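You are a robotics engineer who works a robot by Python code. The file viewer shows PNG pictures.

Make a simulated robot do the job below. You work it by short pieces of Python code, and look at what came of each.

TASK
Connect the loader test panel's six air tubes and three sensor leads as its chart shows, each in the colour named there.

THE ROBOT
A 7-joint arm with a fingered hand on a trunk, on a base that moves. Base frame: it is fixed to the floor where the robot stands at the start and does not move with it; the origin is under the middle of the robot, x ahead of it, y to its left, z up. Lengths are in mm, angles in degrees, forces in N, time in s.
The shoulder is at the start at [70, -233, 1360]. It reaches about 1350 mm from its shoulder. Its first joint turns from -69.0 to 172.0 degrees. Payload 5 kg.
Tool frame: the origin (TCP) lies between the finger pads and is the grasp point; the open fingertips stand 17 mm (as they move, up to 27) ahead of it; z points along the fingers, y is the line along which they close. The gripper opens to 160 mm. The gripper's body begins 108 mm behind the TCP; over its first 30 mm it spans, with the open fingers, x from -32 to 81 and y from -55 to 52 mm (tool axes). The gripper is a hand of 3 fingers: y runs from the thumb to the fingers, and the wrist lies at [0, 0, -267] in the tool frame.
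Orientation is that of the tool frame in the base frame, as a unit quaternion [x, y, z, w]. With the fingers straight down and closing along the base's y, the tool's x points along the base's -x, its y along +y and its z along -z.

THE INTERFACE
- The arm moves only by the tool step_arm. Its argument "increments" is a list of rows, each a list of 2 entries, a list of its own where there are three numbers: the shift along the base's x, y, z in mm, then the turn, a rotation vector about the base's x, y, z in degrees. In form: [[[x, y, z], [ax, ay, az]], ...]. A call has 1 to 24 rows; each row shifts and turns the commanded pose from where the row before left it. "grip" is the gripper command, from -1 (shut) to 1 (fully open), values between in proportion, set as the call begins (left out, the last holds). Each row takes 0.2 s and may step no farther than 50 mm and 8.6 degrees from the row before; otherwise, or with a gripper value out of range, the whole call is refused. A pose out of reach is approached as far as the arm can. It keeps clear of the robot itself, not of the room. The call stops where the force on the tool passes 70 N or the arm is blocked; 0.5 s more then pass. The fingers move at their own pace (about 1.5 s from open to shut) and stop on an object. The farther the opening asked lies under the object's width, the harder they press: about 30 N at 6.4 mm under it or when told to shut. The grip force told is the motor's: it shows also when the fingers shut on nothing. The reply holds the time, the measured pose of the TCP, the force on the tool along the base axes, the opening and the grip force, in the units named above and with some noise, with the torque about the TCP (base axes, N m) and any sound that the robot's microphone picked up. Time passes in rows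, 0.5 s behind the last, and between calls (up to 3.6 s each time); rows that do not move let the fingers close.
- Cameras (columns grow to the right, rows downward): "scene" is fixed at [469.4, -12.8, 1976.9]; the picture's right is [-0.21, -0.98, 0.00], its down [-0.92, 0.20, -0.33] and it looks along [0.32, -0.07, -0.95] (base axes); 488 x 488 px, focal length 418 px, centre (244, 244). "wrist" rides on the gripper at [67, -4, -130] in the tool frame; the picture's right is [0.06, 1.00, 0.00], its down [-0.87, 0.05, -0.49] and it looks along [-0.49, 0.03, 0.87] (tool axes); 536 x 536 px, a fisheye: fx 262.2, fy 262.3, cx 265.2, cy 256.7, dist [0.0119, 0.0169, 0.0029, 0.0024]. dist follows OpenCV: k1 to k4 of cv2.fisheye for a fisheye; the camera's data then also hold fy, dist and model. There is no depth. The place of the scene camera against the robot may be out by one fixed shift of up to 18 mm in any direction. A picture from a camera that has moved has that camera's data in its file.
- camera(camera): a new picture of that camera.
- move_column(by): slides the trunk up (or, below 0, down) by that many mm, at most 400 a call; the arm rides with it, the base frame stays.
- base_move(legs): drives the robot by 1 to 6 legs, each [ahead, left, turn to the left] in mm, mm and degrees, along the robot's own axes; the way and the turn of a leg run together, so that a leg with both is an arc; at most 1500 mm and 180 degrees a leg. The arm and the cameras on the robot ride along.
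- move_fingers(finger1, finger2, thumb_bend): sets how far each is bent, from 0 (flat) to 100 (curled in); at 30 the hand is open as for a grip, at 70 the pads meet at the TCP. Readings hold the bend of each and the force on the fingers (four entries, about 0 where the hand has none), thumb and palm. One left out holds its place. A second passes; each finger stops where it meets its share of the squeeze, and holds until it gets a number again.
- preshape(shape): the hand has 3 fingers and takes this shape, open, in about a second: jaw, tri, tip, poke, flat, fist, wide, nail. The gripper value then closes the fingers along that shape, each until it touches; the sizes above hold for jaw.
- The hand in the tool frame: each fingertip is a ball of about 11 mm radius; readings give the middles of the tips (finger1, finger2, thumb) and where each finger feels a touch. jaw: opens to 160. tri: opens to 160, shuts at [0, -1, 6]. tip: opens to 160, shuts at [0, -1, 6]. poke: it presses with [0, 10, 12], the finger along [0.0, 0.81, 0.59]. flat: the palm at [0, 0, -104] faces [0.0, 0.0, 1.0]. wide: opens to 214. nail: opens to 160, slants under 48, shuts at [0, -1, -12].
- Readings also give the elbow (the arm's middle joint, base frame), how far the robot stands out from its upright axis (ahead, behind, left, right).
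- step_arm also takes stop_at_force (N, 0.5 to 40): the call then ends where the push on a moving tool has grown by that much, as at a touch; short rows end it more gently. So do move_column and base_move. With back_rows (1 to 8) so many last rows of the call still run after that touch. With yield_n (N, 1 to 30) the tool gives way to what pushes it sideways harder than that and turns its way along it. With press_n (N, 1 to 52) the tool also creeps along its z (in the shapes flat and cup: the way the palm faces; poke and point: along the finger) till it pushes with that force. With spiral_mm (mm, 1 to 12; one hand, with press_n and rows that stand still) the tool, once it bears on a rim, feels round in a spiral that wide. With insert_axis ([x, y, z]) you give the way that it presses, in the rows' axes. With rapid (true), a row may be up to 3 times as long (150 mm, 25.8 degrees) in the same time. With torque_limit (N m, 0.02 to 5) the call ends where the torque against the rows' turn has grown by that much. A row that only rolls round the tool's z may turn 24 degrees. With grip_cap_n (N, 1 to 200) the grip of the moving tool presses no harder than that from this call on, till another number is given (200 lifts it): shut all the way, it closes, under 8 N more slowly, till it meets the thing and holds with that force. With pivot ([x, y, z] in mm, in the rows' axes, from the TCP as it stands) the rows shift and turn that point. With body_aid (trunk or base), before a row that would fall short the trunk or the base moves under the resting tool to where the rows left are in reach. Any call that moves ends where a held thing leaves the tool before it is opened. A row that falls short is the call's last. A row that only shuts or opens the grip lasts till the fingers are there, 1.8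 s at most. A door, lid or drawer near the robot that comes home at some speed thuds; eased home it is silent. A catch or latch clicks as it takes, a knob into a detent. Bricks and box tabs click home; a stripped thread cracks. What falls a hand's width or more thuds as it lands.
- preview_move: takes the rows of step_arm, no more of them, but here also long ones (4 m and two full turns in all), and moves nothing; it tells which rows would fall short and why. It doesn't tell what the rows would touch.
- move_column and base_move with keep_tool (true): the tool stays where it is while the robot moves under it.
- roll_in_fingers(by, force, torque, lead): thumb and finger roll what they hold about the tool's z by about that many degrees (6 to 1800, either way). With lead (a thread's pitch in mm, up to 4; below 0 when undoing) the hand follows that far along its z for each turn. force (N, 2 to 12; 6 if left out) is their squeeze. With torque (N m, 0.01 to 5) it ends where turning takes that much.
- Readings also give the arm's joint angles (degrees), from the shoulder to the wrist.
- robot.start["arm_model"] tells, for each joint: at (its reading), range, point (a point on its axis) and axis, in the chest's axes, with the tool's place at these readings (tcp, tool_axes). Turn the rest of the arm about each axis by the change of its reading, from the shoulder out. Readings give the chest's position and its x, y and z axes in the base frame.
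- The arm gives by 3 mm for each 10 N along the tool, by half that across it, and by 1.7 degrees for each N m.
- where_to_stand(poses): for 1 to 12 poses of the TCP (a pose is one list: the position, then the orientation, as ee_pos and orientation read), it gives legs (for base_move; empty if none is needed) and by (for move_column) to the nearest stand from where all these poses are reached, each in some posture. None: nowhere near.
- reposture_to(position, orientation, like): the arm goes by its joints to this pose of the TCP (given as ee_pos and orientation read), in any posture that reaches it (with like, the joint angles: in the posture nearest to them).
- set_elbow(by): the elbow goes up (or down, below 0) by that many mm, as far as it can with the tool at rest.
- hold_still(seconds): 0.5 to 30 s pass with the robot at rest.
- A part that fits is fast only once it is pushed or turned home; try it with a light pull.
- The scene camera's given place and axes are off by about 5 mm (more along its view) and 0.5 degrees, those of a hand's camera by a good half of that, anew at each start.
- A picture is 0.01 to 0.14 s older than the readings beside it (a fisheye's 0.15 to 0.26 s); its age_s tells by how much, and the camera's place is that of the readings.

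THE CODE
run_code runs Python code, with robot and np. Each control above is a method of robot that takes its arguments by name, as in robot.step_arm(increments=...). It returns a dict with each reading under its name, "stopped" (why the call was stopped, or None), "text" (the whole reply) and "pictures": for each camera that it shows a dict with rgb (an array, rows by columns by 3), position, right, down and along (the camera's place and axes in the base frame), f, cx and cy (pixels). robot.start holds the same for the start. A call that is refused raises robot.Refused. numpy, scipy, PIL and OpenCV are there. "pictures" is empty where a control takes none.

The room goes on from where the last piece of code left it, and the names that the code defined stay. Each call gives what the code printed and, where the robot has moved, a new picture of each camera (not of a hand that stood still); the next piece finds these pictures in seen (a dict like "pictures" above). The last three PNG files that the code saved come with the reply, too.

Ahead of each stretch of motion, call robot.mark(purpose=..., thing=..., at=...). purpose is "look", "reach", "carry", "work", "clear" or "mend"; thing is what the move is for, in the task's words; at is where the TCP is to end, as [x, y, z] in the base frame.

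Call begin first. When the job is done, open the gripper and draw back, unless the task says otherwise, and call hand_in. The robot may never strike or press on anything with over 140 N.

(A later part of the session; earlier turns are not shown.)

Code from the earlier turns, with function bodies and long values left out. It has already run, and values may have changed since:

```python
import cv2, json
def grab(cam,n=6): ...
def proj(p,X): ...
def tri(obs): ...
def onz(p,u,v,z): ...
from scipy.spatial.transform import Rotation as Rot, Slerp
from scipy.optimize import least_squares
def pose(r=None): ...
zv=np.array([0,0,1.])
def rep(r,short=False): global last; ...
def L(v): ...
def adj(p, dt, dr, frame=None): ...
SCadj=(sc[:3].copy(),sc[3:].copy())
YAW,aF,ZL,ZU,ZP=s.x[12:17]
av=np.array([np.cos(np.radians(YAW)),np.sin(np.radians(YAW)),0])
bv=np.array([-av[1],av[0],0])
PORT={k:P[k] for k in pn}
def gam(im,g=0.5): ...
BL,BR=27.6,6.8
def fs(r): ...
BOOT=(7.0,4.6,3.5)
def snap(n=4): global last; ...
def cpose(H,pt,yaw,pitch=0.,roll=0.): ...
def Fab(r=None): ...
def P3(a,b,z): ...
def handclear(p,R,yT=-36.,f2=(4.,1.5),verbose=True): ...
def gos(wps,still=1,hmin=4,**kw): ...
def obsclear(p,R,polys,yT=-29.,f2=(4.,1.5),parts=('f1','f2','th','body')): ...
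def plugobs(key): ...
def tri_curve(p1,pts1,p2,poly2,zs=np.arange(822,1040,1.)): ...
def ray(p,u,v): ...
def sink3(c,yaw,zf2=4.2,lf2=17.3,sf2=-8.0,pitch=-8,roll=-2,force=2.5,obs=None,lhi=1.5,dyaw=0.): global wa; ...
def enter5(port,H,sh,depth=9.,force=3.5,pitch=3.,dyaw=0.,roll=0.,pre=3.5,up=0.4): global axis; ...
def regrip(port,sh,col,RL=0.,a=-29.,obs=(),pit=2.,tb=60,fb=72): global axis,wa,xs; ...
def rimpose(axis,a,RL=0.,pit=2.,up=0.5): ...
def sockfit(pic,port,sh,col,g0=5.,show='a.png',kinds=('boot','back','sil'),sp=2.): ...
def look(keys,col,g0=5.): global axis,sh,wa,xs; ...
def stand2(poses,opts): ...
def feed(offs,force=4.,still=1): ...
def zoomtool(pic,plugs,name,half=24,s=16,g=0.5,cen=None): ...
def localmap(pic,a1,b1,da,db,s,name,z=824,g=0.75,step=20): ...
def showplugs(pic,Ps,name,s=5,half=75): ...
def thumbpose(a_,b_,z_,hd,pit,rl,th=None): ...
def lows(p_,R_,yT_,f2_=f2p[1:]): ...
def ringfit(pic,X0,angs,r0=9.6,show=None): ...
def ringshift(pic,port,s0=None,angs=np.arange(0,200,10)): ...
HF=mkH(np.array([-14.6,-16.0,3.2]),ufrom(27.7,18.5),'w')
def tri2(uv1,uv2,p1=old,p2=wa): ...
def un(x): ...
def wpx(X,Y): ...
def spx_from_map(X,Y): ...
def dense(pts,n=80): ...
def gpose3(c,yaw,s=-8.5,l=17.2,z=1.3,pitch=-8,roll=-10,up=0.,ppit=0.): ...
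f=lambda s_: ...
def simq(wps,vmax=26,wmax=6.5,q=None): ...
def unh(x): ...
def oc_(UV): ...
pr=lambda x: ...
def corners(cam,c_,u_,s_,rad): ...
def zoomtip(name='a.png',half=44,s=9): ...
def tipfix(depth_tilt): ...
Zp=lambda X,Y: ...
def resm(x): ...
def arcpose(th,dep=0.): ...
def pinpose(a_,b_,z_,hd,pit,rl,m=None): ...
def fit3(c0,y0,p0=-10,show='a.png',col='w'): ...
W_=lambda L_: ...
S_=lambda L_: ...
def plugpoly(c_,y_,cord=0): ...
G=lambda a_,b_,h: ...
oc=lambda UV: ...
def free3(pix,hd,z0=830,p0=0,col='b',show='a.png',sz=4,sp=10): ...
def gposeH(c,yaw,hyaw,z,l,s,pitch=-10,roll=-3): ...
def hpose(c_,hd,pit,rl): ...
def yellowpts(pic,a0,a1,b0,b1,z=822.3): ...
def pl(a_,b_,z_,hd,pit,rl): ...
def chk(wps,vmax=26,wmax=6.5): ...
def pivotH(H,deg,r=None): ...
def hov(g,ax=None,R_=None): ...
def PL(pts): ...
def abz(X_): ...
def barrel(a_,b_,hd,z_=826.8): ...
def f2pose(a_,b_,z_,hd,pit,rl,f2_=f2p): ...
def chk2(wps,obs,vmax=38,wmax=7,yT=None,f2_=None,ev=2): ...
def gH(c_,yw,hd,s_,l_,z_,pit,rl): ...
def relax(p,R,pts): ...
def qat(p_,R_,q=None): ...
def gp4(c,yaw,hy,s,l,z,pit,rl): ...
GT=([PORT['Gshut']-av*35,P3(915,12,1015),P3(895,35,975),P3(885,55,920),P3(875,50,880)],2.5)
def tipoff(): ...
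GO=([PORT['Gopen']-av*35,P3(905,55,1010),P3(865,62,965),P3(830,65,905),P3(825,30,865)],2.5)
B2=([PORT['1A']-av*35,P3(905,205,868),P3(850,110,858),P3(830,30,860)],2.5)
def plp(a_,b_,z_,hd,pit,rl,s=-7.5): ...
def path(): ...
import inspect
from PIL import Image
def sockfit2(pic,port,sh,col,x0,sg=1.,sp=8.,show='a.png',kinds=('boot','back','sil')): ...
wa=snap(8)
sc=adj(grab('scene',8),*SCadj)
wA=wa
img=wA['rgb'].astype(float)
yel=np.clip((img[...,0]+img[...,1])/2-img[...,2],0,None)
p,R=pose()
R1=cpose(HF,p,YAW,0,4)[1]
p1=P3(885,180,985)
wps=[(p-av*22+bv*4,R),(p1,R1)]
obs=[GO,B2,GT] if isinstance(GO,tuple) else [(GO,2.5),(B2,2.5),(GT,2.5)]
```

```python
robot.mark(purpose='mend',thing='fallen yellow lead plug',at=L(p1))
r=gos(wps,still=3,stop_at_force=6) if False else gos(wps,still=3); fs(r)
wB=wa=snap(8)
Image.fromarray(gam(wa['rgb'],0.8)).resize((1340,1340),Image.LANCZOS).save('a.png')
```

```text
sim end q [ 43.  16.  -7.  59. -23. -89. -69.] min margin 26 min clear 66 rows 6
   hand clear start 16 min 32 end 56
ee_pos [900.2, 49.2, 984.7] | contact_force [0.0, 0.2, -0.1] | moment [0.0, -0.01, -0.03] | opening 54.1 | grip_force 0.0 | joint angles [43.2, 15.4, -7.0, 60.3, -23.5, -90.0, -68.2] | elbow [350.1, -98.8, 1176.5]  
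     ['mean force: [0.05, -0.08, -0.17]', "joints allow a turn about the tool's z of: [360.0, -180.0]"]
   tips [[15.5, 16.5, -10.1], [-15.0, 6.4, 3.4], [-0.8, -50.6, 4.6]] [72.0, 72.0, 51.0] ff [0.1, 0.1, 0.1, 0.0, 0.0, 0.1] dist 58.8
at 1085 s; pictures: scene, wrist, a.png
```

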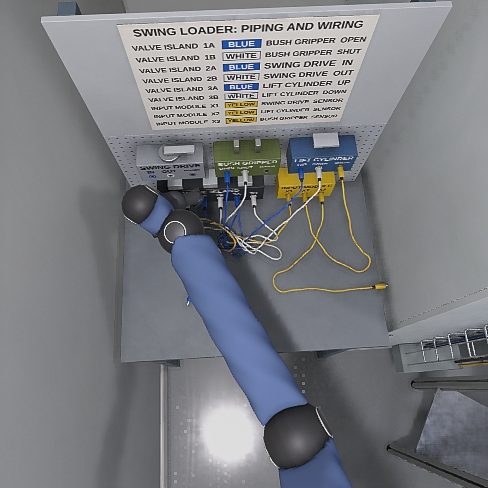

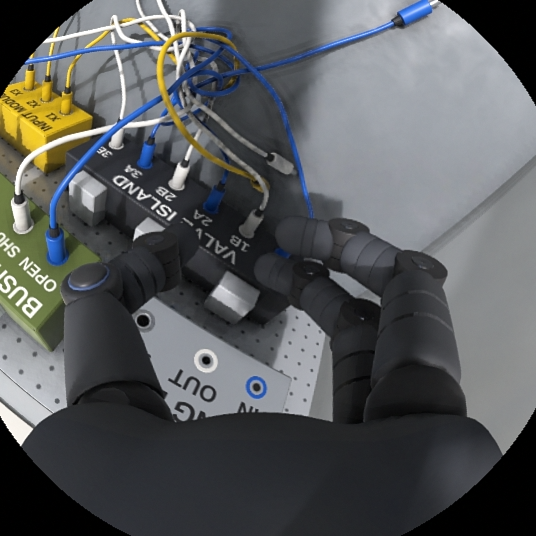

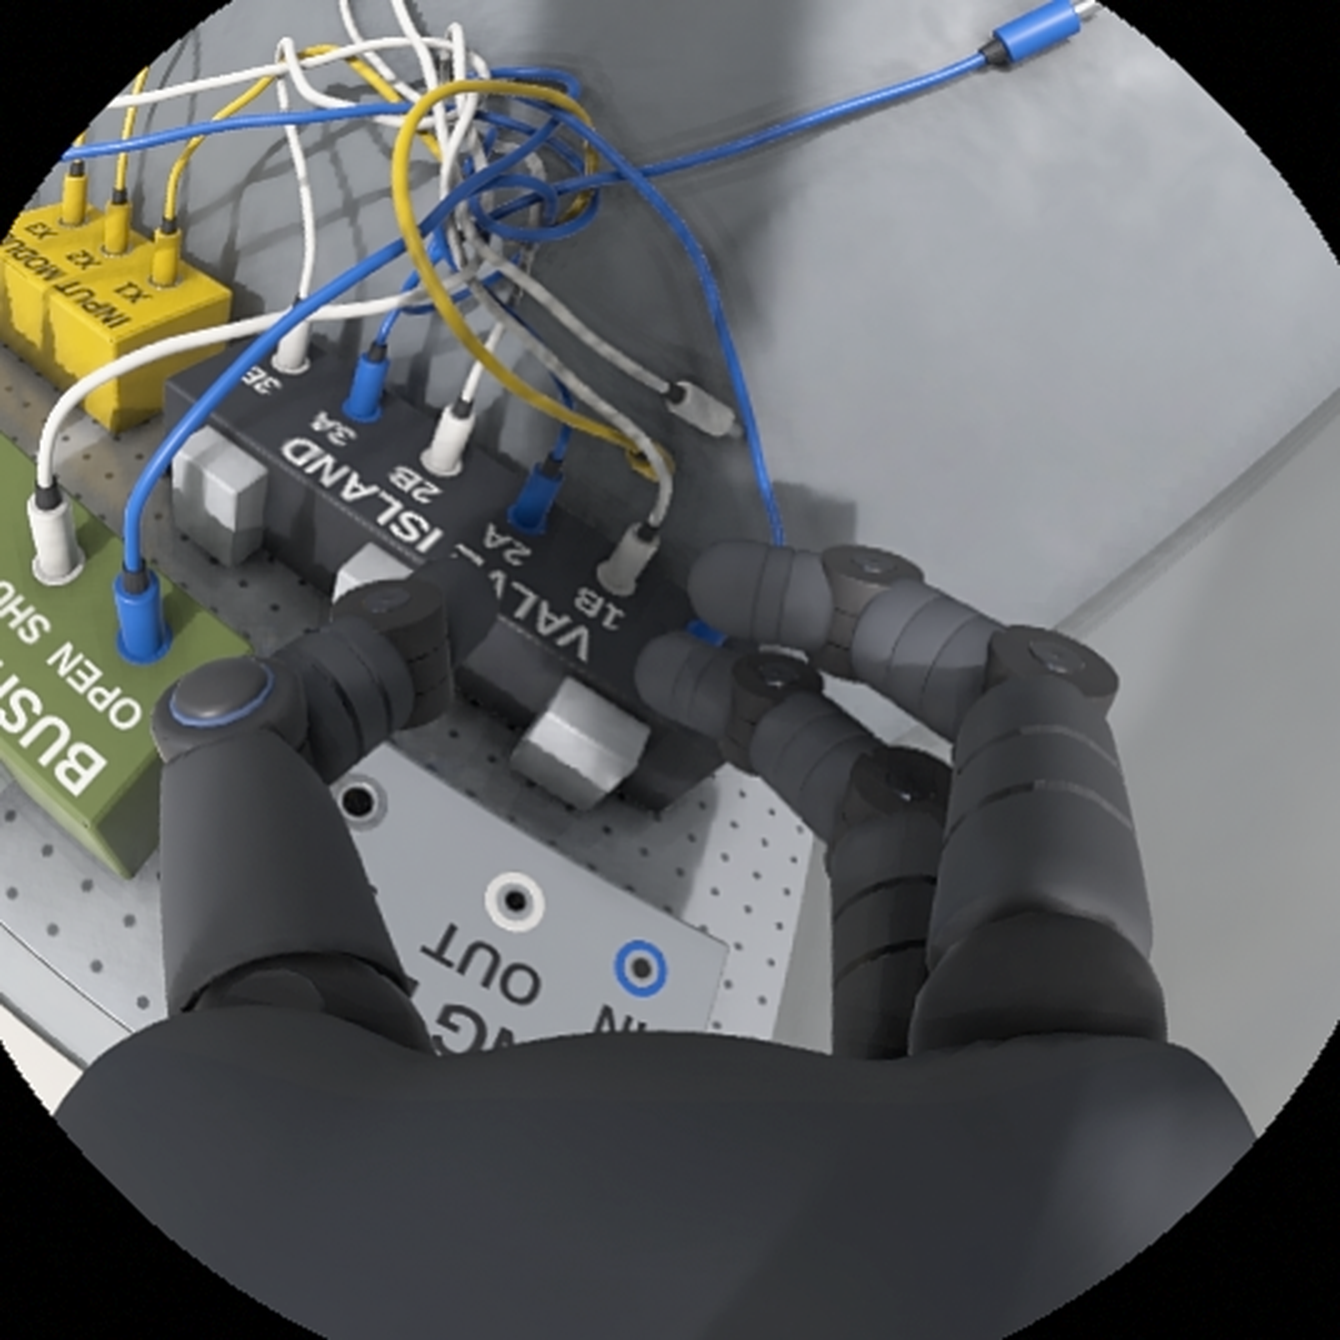

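```python
sc2=adj(grab('scene',8),*SCadj)
Image.fromarray(sc2['rgb'][180:270,180:300]).resize((1440,1080),Image.LANCZOS).save('b.png')
Image.fromarray(gam(wB['rgb'],0.7)[10:230,130:330]).resize((1200,1320),Image.LANCZOS).save('a.png')
s=2.5
polyB=np.array([(650,458),(625,442),(590,426),(545,405),(500,375),(465,340),(435,290),(412,240),(401,195),(403,145),(420,107),(445,90),(480,86),(530,91),(565,103),(588,130),(593,170),(583,205),(565,218)])/s
ptsA=np.array([(638,328),(622,313),(600,297),(570,262),(540,215),(510,172),(485,135),(465,95),(448,55),(435,15)])/s
Y5=tri_curve(wA,ptsA,wB,polyB)
print('1B tube')
T1B=tri_curve(wA,np.array([(668,400),(678,378),(681,350),(668,322),(645,302),(615,283),(585,255)])/s,wB,np.array([(655,525),(664,500),(664,475),(652,450),(630,425),(600,400),(560,372),(520,340),(490,308),(472,285)])/s)
print('2A tube')
T2A=tri_curve(wA,np.array([(560,350),(568,325),(573,300),(572,285)])/s,wB,np.array([(555,460),(563,440),(569,415),(567,390),(558,365),(545,340),(525,315)])/s)
print('w4 tube')
TW4=tri_curve(wA,np.array([(675,268),(650,255),(620,232),(590,205),(560,175),(530,150)])/s,wB,np.array([(678,394),(650,378),(615,355),(585,330),(550,295),(515,272),(490,255)])/s)
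print('1A tube')
T1A=tri_curve(wA,np.array([(790,425),(790,385),(775,350),(760,300),(742,230),(720,165),(690,105),(650,62),(600,20)])/s,wB,np.array([(782,560),(778,530),(762,470),(745,410),(727,340),(712,285),(692,240),(660,200),(620,160),(580,128),(550,112)])/s)
```

```text
(np.float64(255.2), np.float64(131.2)) [925. 148. 856.] res 0.1
(np.float64(248.8), np.float64(125.2)) [914. 136. 879.] res 0.0
(np.float64(240.0), np.float64(118.8)) [905. 125. 898.] res 0.1
(np.float64(228.0), np.float64(104.8)) [888. 110. 927.] res 0.1
(np.float64(216.0), np.float64(86.0)) [875.  98. 942.] res 0.0
(np.float64(204.0), np.float64(68.8)) [868.  86. 942.] res 0.2
(np.float64(194.0), np.float64(54.0)) [862.  77. 941.] res 0.1
(np.float64(186.0), np.float64(38.0)) [855.  68. 940.] res 0.0
(np.float64(179.2), np.float64(22.0)) [848.  59. 936.] res 0.1
(np.float64(174.0), np.float64(6.0)) [841.  50. 928.] res 0.1
1B tube
(np.float64(267.2), np.float64(160.0)) [948. 175. 858.] res 0.0
(np.float64(271.2), np.float64(151.2)) [934. 172. 862.] res 0.0
(np.float64(272.4), np.float64(140.0)) [921. 165. 867.] res 0.0
(np.float64(267.2), np.float64(128.8)) [911. 154. 873.] res 0.1
(np.float64(258.0), np.float64(120.8)) [908. 142. 872.] res 0.0
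(np.float64(246.0), np.float64(113.2)) [907. 129. 871.] res 0.0
(np.float64(234.0), np.float64(102.0)) [897. 114. 889.] res 0.0
2A tube
(np.float64(224.0), np.float64(140.0)) [946. 124. 863.] res 0.1
(np.float64(227.2), np.float64(130.0)) [935. 122. 862.] res 0.1
(np.float64(229.2), np.float64(120.0)) [924. 119. 863.] res 0.0
(np.float64(228.8), np.float64(114.0)) [918. 116. 864.] res 0.0
w4 tube
(np.float64(270.0), np.float64(107.2)) [898. 149. 847.] res 0.1
(np.float64(260.0), np.float64(102.0)) [897. 137. 851.] res 0.0
(np.float64(248.0), np.float64(92.8)) [891. 122. 864.] res 0.1
(np.float64(236.0), np.float64(82.0)) [884. 107. 872.] res 0.1
(np.float64(224.0), np.float64(70.0)) [878.  94. 880.] res 0.1
(np.float64(212.0), np.float64(60.0)) [871.  83. 893.] res 0.0
1A tube
(np.float64(316.0), np.float64(170.0)) [934. 231. 849.] res 1.7
(np.float64(316.0), np.float64(154.0)) [913. 215. 859.] res 0.1
(np.float64(310.0), np.float64(140.0)) [906. 202. 852.] res 0.1
(np.float64(304.0), np.float64(120.0)) [890. 184. 852.] res 0.0
(np.float64(296.8), np.float64(92.0)) [869. 161. 856.] res 0.1
(np.float64(288.0), np.float64(66.0)) [852. 141. 852.] res 0.1
(np.float64(276.0), np.float64(42.0)) [838. 120. 854.] res 0.1
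(np.float64(260.0), np.float64(24.8)) [831. 101. 856.] res 0.1
(np.float64(240.0), np.float64(8.0)) [826.  79. 857.] res 0.1
at 1085 s; pictures: b.png, a.png
```

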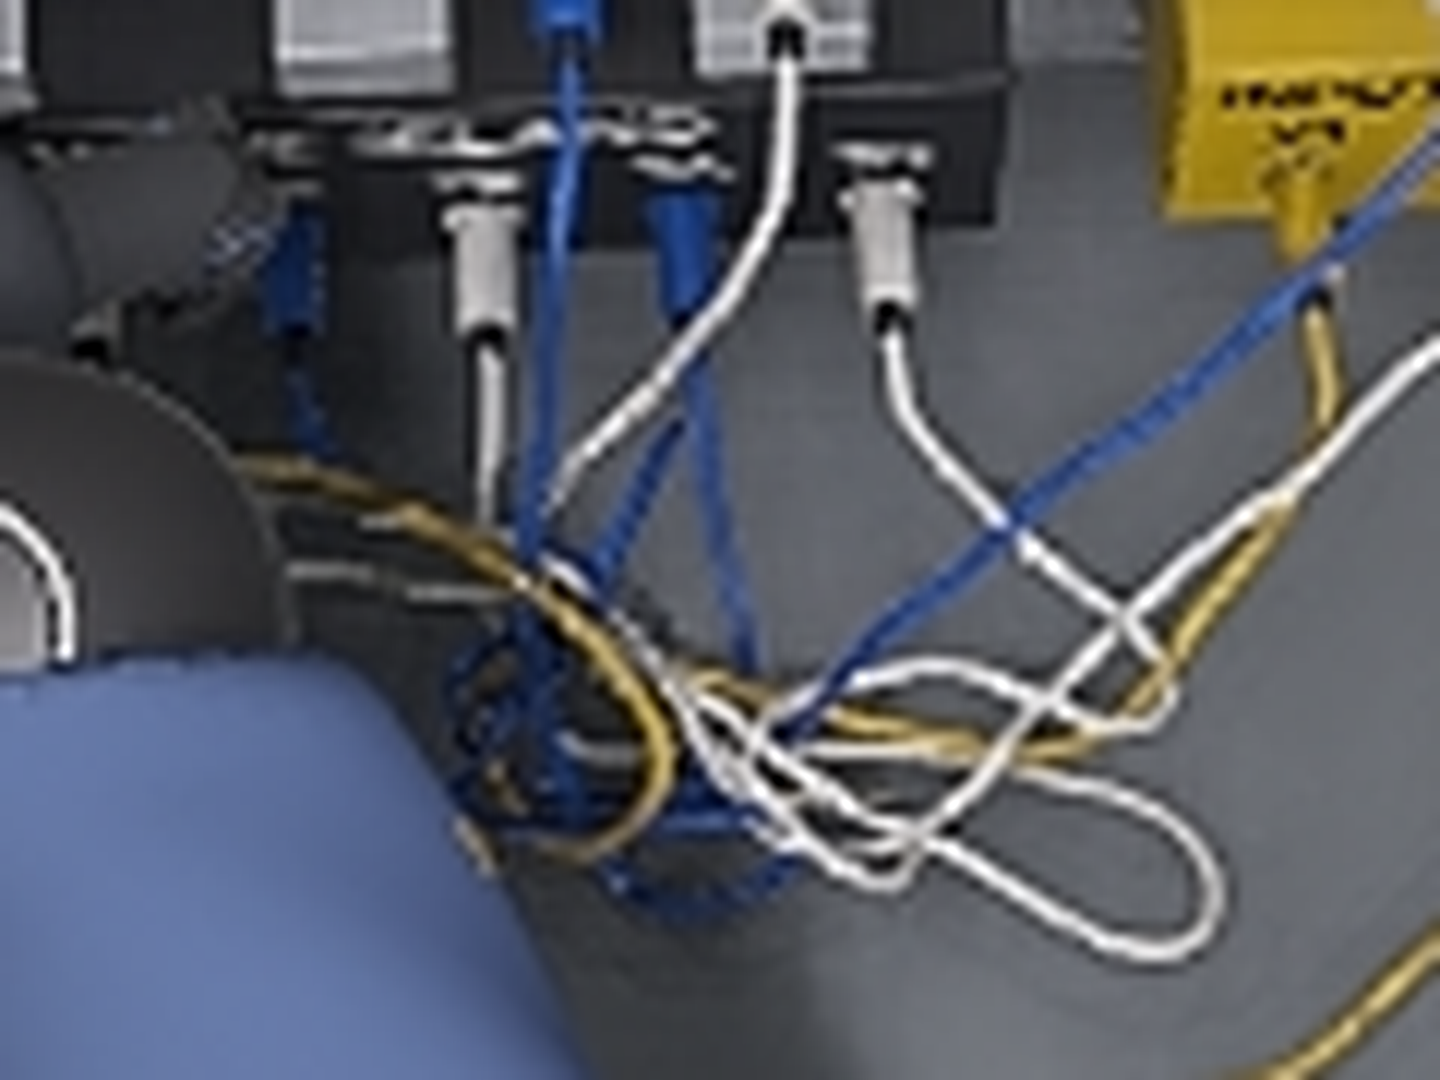

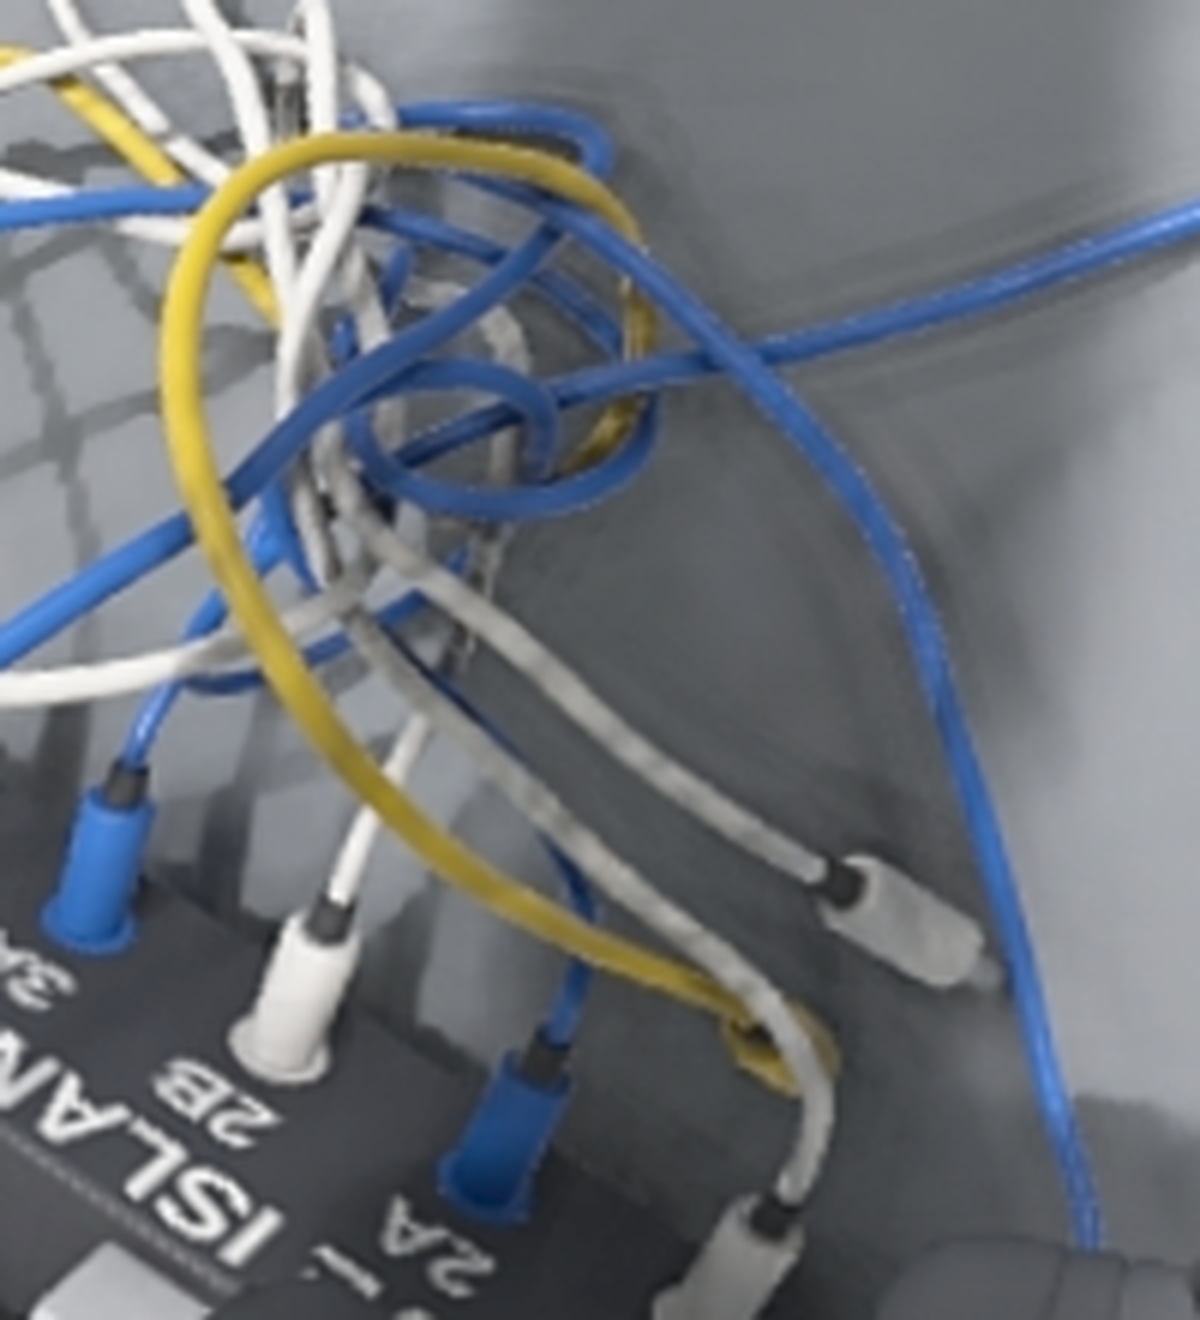

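```python
print(BOOT)
be=lambda k:PORT[k]-av*(BL+BOOT[0])
def pnp(pic,obs,sr=0.4,st=2.):
    X=np.array([o[0] for o in obs]); U=np.array([o[1] for o in obs])
    def mk(x):
        q=dict(pic); Rr=Rot.from_rotvec(x[3:],degrees=True).as_matrix(); q['position']=pic['position']+x[:3]
        for k in ('right','down','along'): q[k]=Rr@pic[k]
        return q
    s_=least_squares(lambda x:np.r_[((proj(mk(x),X)-U)/0.5).ravel(),x[:3]/st,x[3:]/sr],np.zeros(6),loss='soft_l1')
    print('pnp',s_.x.round(2),'res',(proj(mk(s_.x),X)-U).round(1).tolist()); return mk(s_.x)
z_=lambda u,v:(np.array([u,v])+.5)/2.5-.5
wA2=pnp(wA,[(PORT['SS'],z_(492,743)),(PORT['Sout'],z_(675,796)),(PORT['Sin'],z_(795,827)),(be('1B'),z_(667,401)),(be('2A'),z_(559,351)),(be('2B'),z_(453,302)),(be('3A'),z_(340,255)),(be('3B'),z_(233,218)),(be('Gopen'),z_(175,540)),(be('Gshut'),z_(15,474))])
wB2=pnp(wB,[(PORT['SS'],z_(358,801)),(PORT['Sout'],z_(515,901)),(PORT['Sin'],z_(641,968)),(be('1B'),z_(654,524)),(be('2A'),z_(556,460)),(be('2B'),z_(467,400)),(be('3A'),z_(381,343)),(be('Gopen'),z_(135,570)),(be('Gshut'),z_(46,485))])
zz=lambda P:(np.array(P,float)+.5)/2.5-.5
Y5=tri_curve(wA2,zz(ptsA*s),wB2,zz(polyB*s))
# scene check
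sp=np.array([(235,463),(300,468),(400,508),(480,556),(560,605),(620,660),(660,730),(655,790),(610,840),(550,850),(490,835)])/12+[180,180]-0.46
print('with scene'); Y5s=tri_curve(wB2,zz(polyB*s)[1:-3],sc2,sp)
print('rear',tri([(wA2,130+635/5-.4,675/5-.4),(wB2,130+770/6-.4,10+1035/6-.4)]))
X,_=tri([(wA2,130+635/5-.4,675/5-.4),(wB2,130+770/6-.4,10+1035/6-.4)]); print(abz(X))
X,e_=tri([(wA2,130+693/5-.4,540/5-.4),(wB2,130+845/6-.4,10+880/6-.4)]); print('w4 boot',abz(X),e_)
X,e_=tri([(wA2,130+770/5-.4,588/5-.4),(wB2,130+955/6-.4,10+955/6-.4)]); print('w4 front',abz(X),e_)
```

```text
(7.0, 4.6, 3.5)
pnp [-3.26 -1.18  0.31  0.03 -0.45  0.26] res [[0.7, -0.4], [-0.1, -0.2], [-0.3, -0.2], [1.3, 0.8], [1.8, 0.0], [-0.7, -0.2], [-0.1, 0.8], [0.3, 0.3], [-0.2, 0.1], [-2.0, -0.1]]
pnp [-3.29 -1.5   0.77 -0.33 -0.46 -0.08] res [[0.1, -0.1], [0.3, -0.4], [-0.2, -0.3], [0.4, 0.8], [1.3, 0.3], [-0.2, -0.1], [0.0, 0.8], [-0.8, -1.0], [-1.7, 0.4]]
(np.float64(254.9), np.float64(130.9)) [922. 146. 861.] res 0.0
(np.float64(248.5), np.float64(124.9)) [911. 135. 883.] res 0.0
(np.float64(239.7), np.float64(118.5)) [902. 123. 902.] res 0.1
(np.float64(227.7), np.float64(104.5)) [886. 109. 930.] res 0.1
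(np.float64(215.7), np.float64(85.7)) [872.  96. 946.] res 0.2
(np.float64(203.7), np.float64(68.5)) [865.  85. 947.] res 0.1
(np.float64(193.7), np.float64(53.7)) [860.  76. 945.] res 0.2
(np.float64(185.7), np.float64(37.7)) [853.  67. 945.] res 0.1
(np.float64(178.9), np.float64(21.7)) [846.  59. 942.] res 0.0
(np.float64(173.7), np.float64(5.7)) [839.  50. 934.] res 0.1
with scene
(np.float64(249.7), np.float64(176.5)) [925. 141. 857.] res 1.3
(np.float64(235.7), np.float64(170.1)) [905. 130. 894.] res 0.0
(np.float64(217.7), np.float64(161.7)) [894. 118. 918.] res 0.0
(np.float64(199.7), np.float64(149.7)) [880. 107. 939.] res 0.0
(np.float64(185.7), np.float64(135.7)) [872.  97. 947.] res 0.0
(np.float64(173.7), np.float64(115.7)) [862.  84. 950.] res 0.1
(np.float64(164.5), np.float64(95.7)) [853.  72. 949.] res 0.1
(np.float64(160.1), np.float64(77.7)) [846.  59. 942.] res 0.0
(np.float64(160.9), np.float64(57.7)) [837.  47. 932.] res 0.1
(np.float64(167.7), np.float64(42.5)) [827.  41. 922.] res 0.1
(np.float64(177.7), np.float64(35.7)) [822.  41. 912.] res 0.1
(np.float64(191.7), np.float64(34.1)) [819.  42. 896.] res 0.1
(np.float64(211.7), np.float64(36.1)) [816.  50. 879.] res 0.1
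(np.float64(225.7), np.float64(40.9)) [816.  60. 870.] res 0.0
(np.float64(234.9), np.float64(51.7)) [825.  60. 841.] res 0.0
rear (array([941.3 ,  13.22, 849.76]), [0.2889392163415959, 0.28893921634155134])
[929.2 151.1 849.8]
w4 boot [898.  146.8 844.9] [0.6139798533025438, 0.6139798533025104]
w4 front [904.1 169.7 829.3] [0.14817483999801095, 0.1481748399977137]
at 1085 s; pictures: none, as the robot has not moved
```

```python
Y5p=np.array([P3(*x) for x in [(929,151,850),(922,146,861),(911,135,883),(903,125,900),(894,117,918),(882,107,936),(872,97,947),(862,84,949),(853,72,948),(846,59,942),(837,47,932),(827,41,922),(822,41,912),(819,42,896),(816,50,879),(816,60,870)]])
O1B=([P3(*x) for x in [(974,171.3,874),(940,171.3,874),(921,165,873),(910,153,876),(906,141,876),(902,127,879),(894,112,890),(880,90,893),(868,70,893)]],2.3)
O2A=([P3(*x) for x in [(974,123.2,874),(940,123,874),(920,118,870),(905,108,870),(890,90,875)]],2.3)
OW4=([P3(*x) for x in [(904,170,829),(898,147,845),(895,136,855),(889,121,868),(882,106,876),(876,93,884),(869,82,895)]],2.3)
O1A=([P3(*x) for x in [(974,219.3,874),(940,219.3,874),(925,219,870),(911,213,864),(904,200,858),(888,183,857),(867,160,860),(850,140,857),(836,119,858),(829,100,860),(824,78,861)]],2.3)
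OBS=[O1B,O2A,OW4,O1A,GO,plugobs('1B'),plugobs('2A'),plugobs('Gopen')]
print(plugobs('1B'))
CM=np.array([-7.45,-8.3,1.2]); CL=np.array([-0.7,0.65,-0.29])
Pc=P3(901,123,904); tC=Y5p[2]-Y5p[4]; tC/=np.linalg.norm(tC); print(np.round([tC@av,tC@bv,tC[2]],2))
for hd in (20,35,50,65):
  for pit in (0,-12):
    for rl in (-10,5):
        Rg=cpose(HF,Pc,YAW+hd,pit,rl)[1]; pg=Pc-Rg@CM
        print(hd,pit,rl,'dot %.2f'%((Rg@CL)@tC),'hc',handclear(pg,Rg,-34,(1.5,0.),False),obsclear(pg,Rg,OBS+[(Y5p[5:],2.3)],-34,(1.5,0.)),np.round(qat(pg,Rg)))
```

```text
(([array([985.87,  26.94, 873.91]), array([965.1 ,  30.02, 873.91])], 7.3), ([array([962.13,  30.46, 873.91]), array([954.22,  31.63, 873.91])], 4.3))
[ 0.4   0.42 -0.82]
Traceback (most recent call last):
  File "code684", line 14, in <module>
    print(hd,pit,rl,'dot %.2f'%((Rg@CL)@tC),'hc',handclear(pg,Rg,-34,(1.5,0.),False),obsclear(pg,Rg,OBS+[(Y5p[5:],2.3)],-34,(1.5,0.)),np.round(qat(pg,Rg)))
                                                                                     ~~~~~~~~^^^^^^^^^^^^^^^^^^^^^^^^^^^^^^^^^^^^^^^^
  File "code197", line 6, in obsclear
    out.append(round(float(min((segd(C_,np.array(pts[i]),np.array(pts[i+1]))-rr).min() for i in range(len(pts)-1))-rad),1))
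                           ~~~^^^^^^^^^^^^^^^^^^^^^^^^^^^^^^^^^^^^^^^^^^^^^^^^^^^^^^^^^^^^^^^^^^^^^^^^^^^^^^^^^^^^
  File "code197", line 6, in <genexpr>
    out.append(round(float(min((segd(C_,np.array(pts[i]),np.array(pts[i+1]))-rr).min() for i in range(len(pts)-1))-rad),1))
                                ~~~~^^^^^^^^^^^^^^^^^^^^^^^^^^^^^^^^^^^^^^^^
  File "code148", line 2, in segd
    d=B_-A_; t=np.clip((P_-A_)@d/(d@d),0,1); return np.linalg.norm(P_-A_-t[:,None]*d,axis=1)
                        ~~^~~
ValueError: operands could not be broadcast together with shapes (51,3) (2,3)
at 1085 s; pictures: none, as the robot has not moved
```

```python
OBS=[O1B,O2A,OW4,O1A,GO,plugobs('1B')[0],plugobs('2A')[0],plugobs('Gopen')[0]]
for hd in (20,35,50,65):
  for pit in (0,-12):
    for rl in (-10,5):
        Rg=cpose(HF,Pc,YAW+hd,pit,rl)[1]; pg=Pc-Rg@CM
        print(hd,pit,rl,'dot %.2f'%((Rg@CL)@tC),'hc',handclear(pg,Rg,-34,(1.5,0.),False),obsclear(pg,Rg,OBS+[(Y5p[5:],2.3)],-34,(1.5,0.)),qat(pg,Rg))
```

```text
20 0 -10 dot 0.36 hc 43.8 [8.4, 24.6, 20.1, 25.0, 30.2, 50.4, 35.9, 52.2, 16.4] (array([ 41.03,  23.64, -22.44,  56.68, -28.12, -77.59, -75.85]), np.float64(0.0014320885776000815))
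20 0 5 dot 0.15 hc 36.8 [9.6, 24.1, 22.3, 33.9, 15.4, 50.4, 30.6, 47.0, 21.6] (array([ 38.06,  19.1 ,  -1.94,  57.19, -33.77, -75.2 , -81.94]), np.float64(0.0018679391385726042))
20 -12 -10 dot 0.39 hc 30.4 [7.0, 24.6, 24.2, 35.0, 41.8, 51.7, 33.5, 52.1, 22.3] (array([ 47.64,  19.22, -17.17,  44.08, -31.99, -84.02, -82.29]), np.float64(0.0069851775515538915))
20 -12 5 dot 0.21 hc 25.5 [8.5, 23.0, 25.3, 43.1, 26.6, 51.1, 30.0, 41.1, 21.0] (array([ 46.31,  16.78,   1.16,  43.91, -34.75, -83.4 , -86.75]), np.float64(0.034544370857372234))
35 0 -10 dot 0.23 hc 37.4 [8.4, 25.0, 14.1, 24.4, 33.0, 51.3, 30.3, 52.5, 21.2] (array([ 38.27,  26.11, -20.53,  60.87, -33.56, -70.77, -84.75]), np.float64(0.007008643512461659))
35 0 5 dot 0.02 hc 26.1 [9.4, 24.1, 16.4, 33.3, 16.8, 52.0, 24.4, 42.5, 23.7] (array([ 37.88,  19.52,   1.94,  56.58, -41.64, -71.54, -92.33]), np.float64(0.019220433366189033))
35 -12 -10 dot 0.26 hc 25.4 [7.0, 24.7, 18.7, 34.4, 43.5, 52.8, 27.4, 56.3, 19.7] (array([ 44.68,  21.58, -16.89,  49.78, -38.13, -79.54, -90.12]), np.float64(0.00650663043088081))
35 -12 5 dot 0.09 hc 16.2 [8.2, 21.5, 20.9, 43.3, 29.9, 52.9, 23.3, 41.7, 17.5] (array([ 45.91,  17.71,   2.11,  44.36, -41.28, -80.97, -96.29]), np.float64(0.09017692609628586))
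50 0 -10 dot 0.09 hc 32.2 [4.4, 22.1, 7.6, 24.6, 29.2, 53.3, 26.9, 54.5, 24.5] (array([ 36.26,  27.85, -17.61,  62.83, -38.53, -63.41, -95.49]), np.float64(0.08001575811916596))
50 0 5 dot -0.12 hc 17.6 [6.3, 21.3, 9.7, 33.3, 17.6, 51.9, 20.6, 39.6, 21.3] (array([  39.04,   20.25,    4.96,   53.69,  -49.49,  -67.85, -102.82]), np.float64(0.2821501372511521))
50 -12 -10 dot 0.12 hc 22.7 [6.9, 24.7, 12.4, 34.4, 29.0, 54.0, 23.7, 61.0, 17.9] (array([ 42.59,  23.94, -16.68,  53.57, -43.39, -73.69, -98.92]), np.float64(0.015814248181031547))
50 -12 5 dot -0.05 hc 9.8 [7.9, 18.2, 14.8, 43.2, 17.0, 52.2, 18.8, 43.9, 15.4] (array([  46.47,   19.03,    2.  ,   43.06,  -48.31,  -77.53, -105.12]), np.float64(0.000675374679211686))
65 0 -10 dot -0.06 hc 29.0 [-2.3, 17.0, 0.8, 25.2, 8.9, 48.1, 26.2, 55.6, 23.4] (array([  35.68,   29.26,  -14.98,   62.22,  -44.49,  -55.52, -106.3 ]), np.float64(0.2924676734021764))
65 0 5 dot -0.26 hc 11.9 [0.3, 19.6, 3.9, 35.6, 9.9, 44.2, 18.7, 37.0, 15.6] (array([  41.68,   21.54,    6.15,   48.28,  -56.64,  -63.83, -113.58]), np.float64(0.007004662315184577))
65 -12 -10 dot -0.03 hc 22.5 [3.8, 23.2, 5.4, 36.3, 11.1, 46.3, 23.4, 65.3, 18.0] (array([  41.69,   26.54,  -17.42,   55.33,  -48.61,  -66.28, -107.58]), np.float64(0.101130185632894))
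65 -12 5 dot -0.20 hc 6.7 [6.6, 17.8, 9.9, 44.9, 4.0, 44.4, 17.9, 40.9, 15.2] (array([  47.75,   20.49,    0.95,   40.53,  -54.03,  -73.48, -115.03]), np.float64(0.010881693340455264))
at 1085 s; pictures: none, as the robot has not moved
```

```python
Rg=cpose(HF,Pc,YAW+38,-5,0)[1]; pg=Pc-Rg@CM
ph=pg+zv*28-av*6+bv*2
wps=[(ph,Rg)]
chk2(wps+[(pg,Rg)],OBS+[(Y5p,2.3)],ev=1)
```

```text
0 [885. 183. 984.] q [ 44.  15.  -7.  59. -23. -89. -68.] hc 54.3 [92.2, 109.8, 104.0, 106.2, 59.6, 103.7, 108.1, 66.6, 55.0]
1 [884. 175. 984.] q [ 43.  16.  -6.  60. -25. -89. -70.] hc 52.5 [91.5, 109.1, 102.1, 107.7, 54.1, 102.8, 107.1, 60.8, 53.7]
2 [883. 162. 981.] q [ 42.  16.  -4.  61. -29. -88. -74.] hc 47.7 [89.4, 106.4, 98.4, 108.7, 44.1, 100.2, 103.7, 50.0, 51.4]
3 [882. 151. 976.] q [ 41.  17.  -2.  61. -33. -87. -78.] hc 42.3 [83.1, 101.5, 94.3, 103.2, 35.7, 96.1, 98.3, 40.0, 47.7]
4 [883. 142. 968.] q [ 41.  17.  -1.  61. -36. -86. -81.] hc 36.7 [72.0, 91.8, 84.2, 95.4, 28.6, 90.7, 90.8, 31.3, 39.1]
5 [883. 134. 958.] q [ 40.  18.  -0.  61. -39. -84. -85.] hc 31.3 [59.7, 80.2, 70.3, 85.9, 23.4, 84.2, 81.0, 25.1, 25.9]
6 [884. 127. 947.] q [ 40.  18.   0.  59. -42. -82. -88.] hc 26.3 [46.3, 67.2, 55.6, 74.9, 22.9, 76.9, 69.1, 23.3, 14.1]
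7 [885. 122. 933.] q [ 40.  19.  -0.  58. -44. -79. -92.] hc 21.9 [32.0, 53.0, 40.4, 62.6, 26.4, 69.7, 55.1, 27.8, 7.5]
8 [888. 120. 914.] q [ 40.  20.  -2.  56. -43. -76. -93.] hc 21.3 [15.7, 35.5, 25.0, 46.7, 28.0, 59.0, 37.7, 35.9, 5.6]
9 [891. 119. 902.] q [ 40.  21.  -4.  54. -42. -74. -93.] hc 16.3 [5.5, 24.8, 16.2, 34.5, 28.6, 52.6, 26.7, 42.2, 3.2]
at 1085 s; pictures: none, as the robot has not moved
```

```python
robot.mark(purpose='mend',thing='yellow lead, to lift its fallen plug out from among the tubes',at=L(pg))
r=rep(robot.move_fingers(thumb_bend=59.5,finger2=73)); fs(r)
chk2(wps+[(pg,Rg)],OBS+[(Y5p,2.3)],ev=3)
r=gos(wps,still=3); fs(r); Fab(r)
wC=wa=snap(8)
def drawpoly(pic,polys,name,box=None,s=5,g=0.7,pts=()):
    x0,y0,x1,y1=box or (110,110,370,370)
    im=cv2.resize(gam(pic['rgb'],g)[y0:y1,x0:x1],None,fx=s,fy=s,interpolation=cv2.INTER_CUBIC)
    T=lambda q:np.round((q-[x0,y0]+.5)*s-.5).astype(np.int32)
    for P_ in polys: cv2.polylines(im,[T(proj(pic,np.array(P_)))],False,(255,0,0),1)
    for P_ in pts: cv2.circle(im,tuple(int(v) for v in T(proj(pic,P_))),4,(0,255,0),-1)
    Image.fromarray(im).save(name)
drawpoly(wa,[Y5p,O1B[0],O2A[0]],'a.png',pts=[Pc])
```

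```text
ee_pos [900.2, 49.3, 984.7] | contact_force [0.5, -0.2, -0.2] | moment [0.01, 0.0, -0.01] | opening 39.5 | grip_force 0.0 | joint angles [43.2, 15.4, -7.0, 60.3, -23.5, -90.0, -68.2] | elbow [350.1, -98.8, 1176.5]  
     ['mean force: [-0.11, -0.07, 0.24]']
   tips [[15.5, 16.5, -10.1], [-15.5, 4.5, 2.4], [0.4, -34.9, 4.4]] [72.0, 73.0, 59.0] ff [0.0, 0.0, 0.0, 0.1, 0.0, 0.0] dist 42.5
0 [883. 181. 985.] q [ 43.  15.  -7.  59. -23. -89. -68.] hc 60.9 [90.4, 109.6, 103.8, 109.1, 65.4, 105.4, 108.9, 73.7, 54.3]
3 [882. 150. 976.] q [ 41.  17.  -2.  62. -32. -87. -78.] hc 48.4 [79.5, 97.6, 89.1, 105.2, 41.1, 97.7, 96.7, 47.2, 41.5]
6 [884. 127. 947.] q [ 40.  18.   0.  60. -42. -82. -88.] hc 33.5 [47.4, 68.2, 55.8, 77.0, 26.1, 77.7, 66.7, 30.5, 14.2]
9 [891. 119. 902.] q [ 40.  21.  -4.  54. -42. -74. -93.] hc 23.2 [6.1, 24.9, 16.2, 34.5, 29.0, 52.3, 24.3, 46.0, 1.8]
sim end q [ 40.  20.  -1.  57. -45. -78. -92.] min margin 26 min clear 91 rows 8
   hand clear start 61 min 29 end 29
ee_pos [893.8, -11.3, 930.9] | contact_force [-0.2, 0.2, -0.4] | moment [-0.02, -0.01, 0.01] | opening 39.5 | grip_force 0.0 | joint angles [40.1, 19.5, -0.1, 58.3, -47.2, -79.2, -90.6] | elbow [335.0, -150.4, 1163.1]  
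     ['mean force: [-0.07, -0.01, 0.03]', "joints allow a turn about the tool's z of: [360.0, -170.0]"]
   tips [[15.5, 16.5, -10.1], [-15.5, 4.5, 2.4], [0.4, -34.9, 4.4]] [72.0, 73.0, 59.0] ff [0.0, 0.0, 0.1, 0.0, 0.0, 0.0] dist 42.5
   F mean a,b,z [-0.1 -0.   0. ] now [-0.2  0.2 -0.4]
at 1088 s; pictures: scene, wrist, a.png
```

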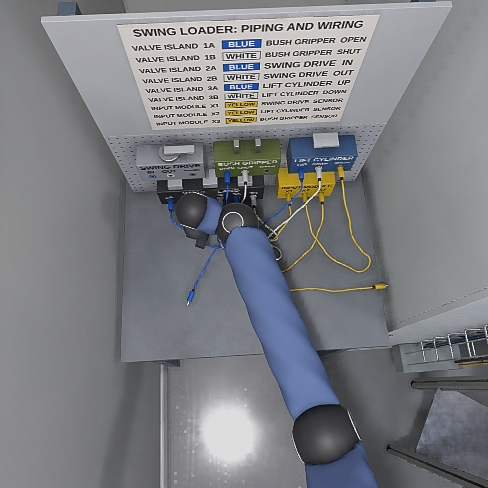

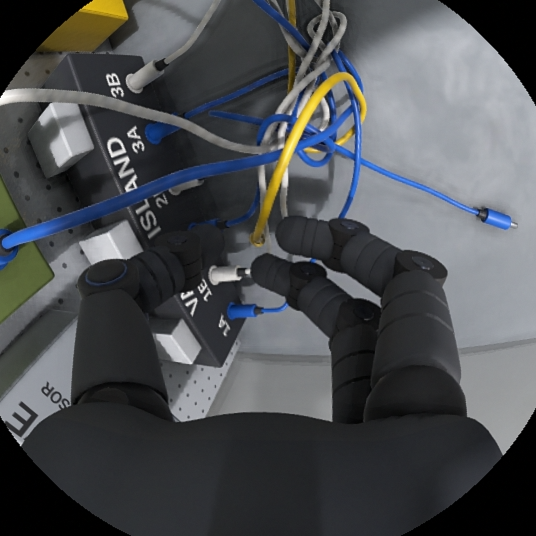

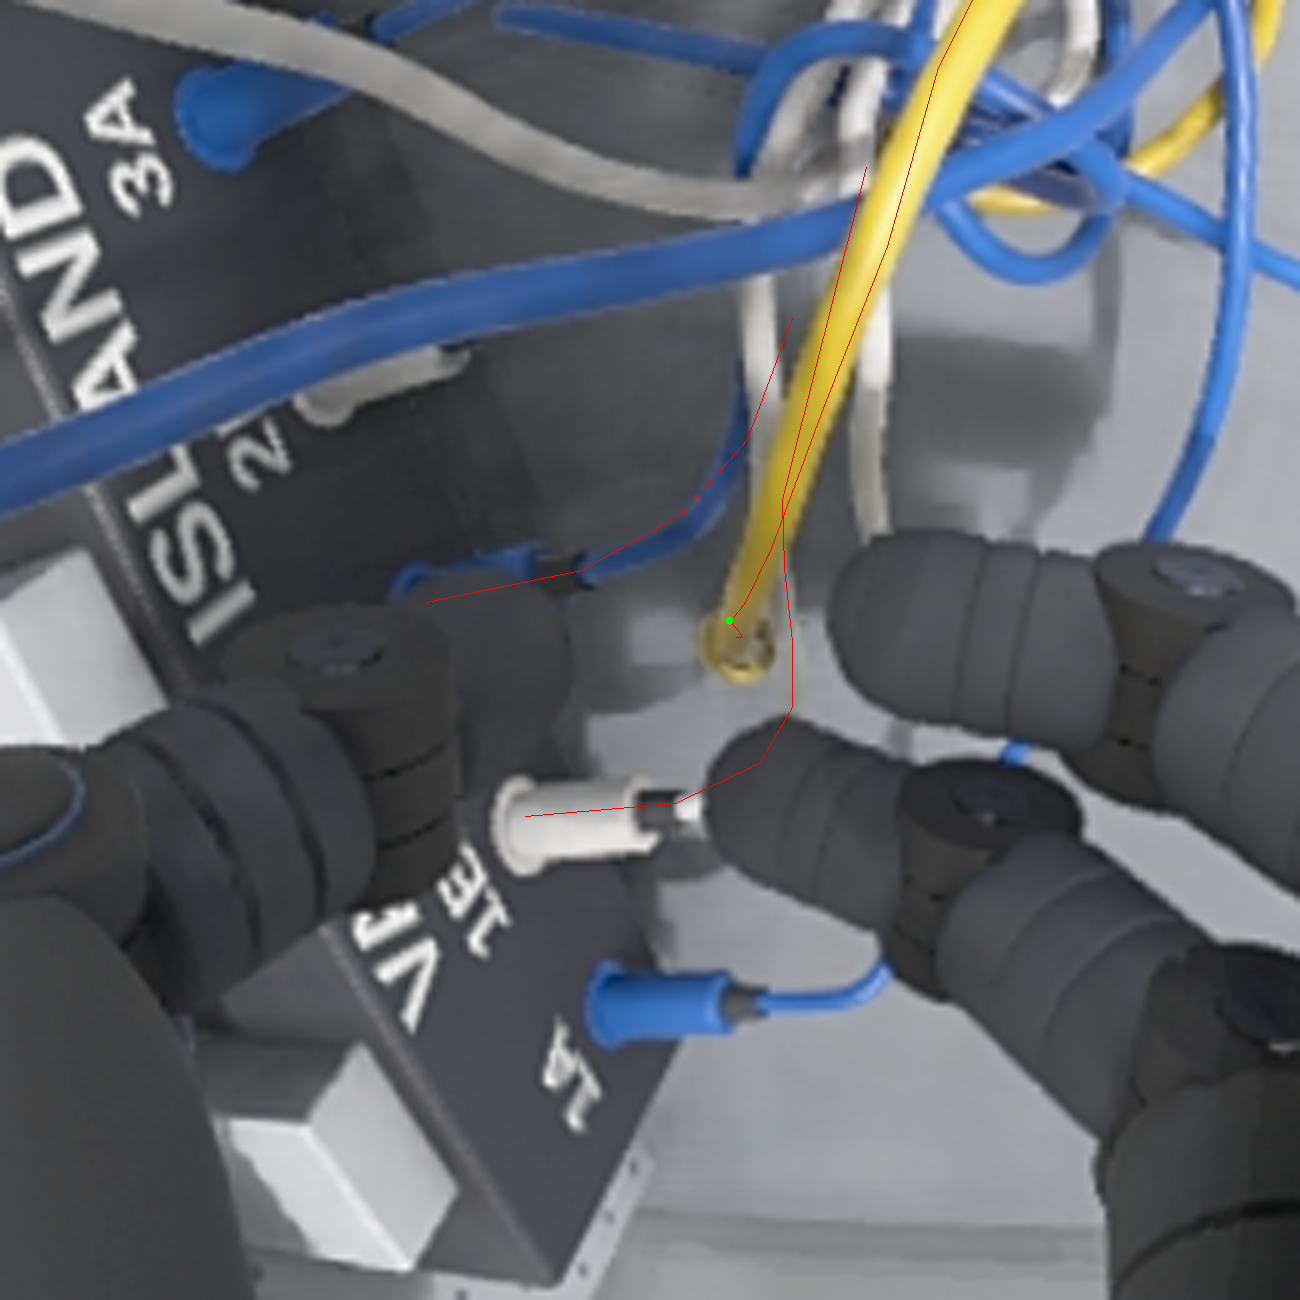

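```python
o_,d_=ray(wa,110+736/5-.4,110+630/5-.4); Pc2=o_+d_*((Pc-o_)@d_); print((Pc2-Pc).round(1))
CM=np.array([-7.45,-9.2,0.5]); pg=Pc2-Rg@CM
r=gos([(pg,Rg)],still=3,stop_at_force=2.5); fs(r); Fab(r)
wa=snap(6); p,R=pose()
drawpoly(wa,[Y5p,O1B[0],O2A[0]],'a.png',pts=[Pc2,p+R@CM,p+R@np.array([-14.9,-2,-3.3]),p+R@np.array([0,-16,4.6])])
```

```text
[-0.4  1.6  0.3]
sim end q [ 41.  21.  -5.  54. -43. -74. -92.] min margin 37 min clear 101 rows 3
   hand clear start 28 min 24 end 24
ee_pos [898.2, -10.3, 902.2] | contact_force [0.2, 0.5, -0.5] | moment [-0.01, 0.0, 0.03] | opening 39.5 | grip_force 0.0 | joint angles [39.9, 20.5, -3.8, 55.5, -42.8, -75.0, -92.3] | elbow [338.4, -158.5, 1162.2]  
     ['mean force: [0.16, -0.23, 0.3]', "joints allow a turn about the tool's z of: [360.0, -170.0]"]
   tips [[15.5, 16.5, -10.1], [-15.5, 4.5, 2.4], [0.4, -34.9, 4.4]] [72.0, 73.0, 59.0] ff [0.0, 0.0, 0.0, 0.1, 0.0, 0.0] dist 42.5
   F mean a,b,z [ 0.2 -0.2  0.3] now [ 0.1  0.5 -0.5]
at 1090 s; pictures: scene, wrist, a.png
```

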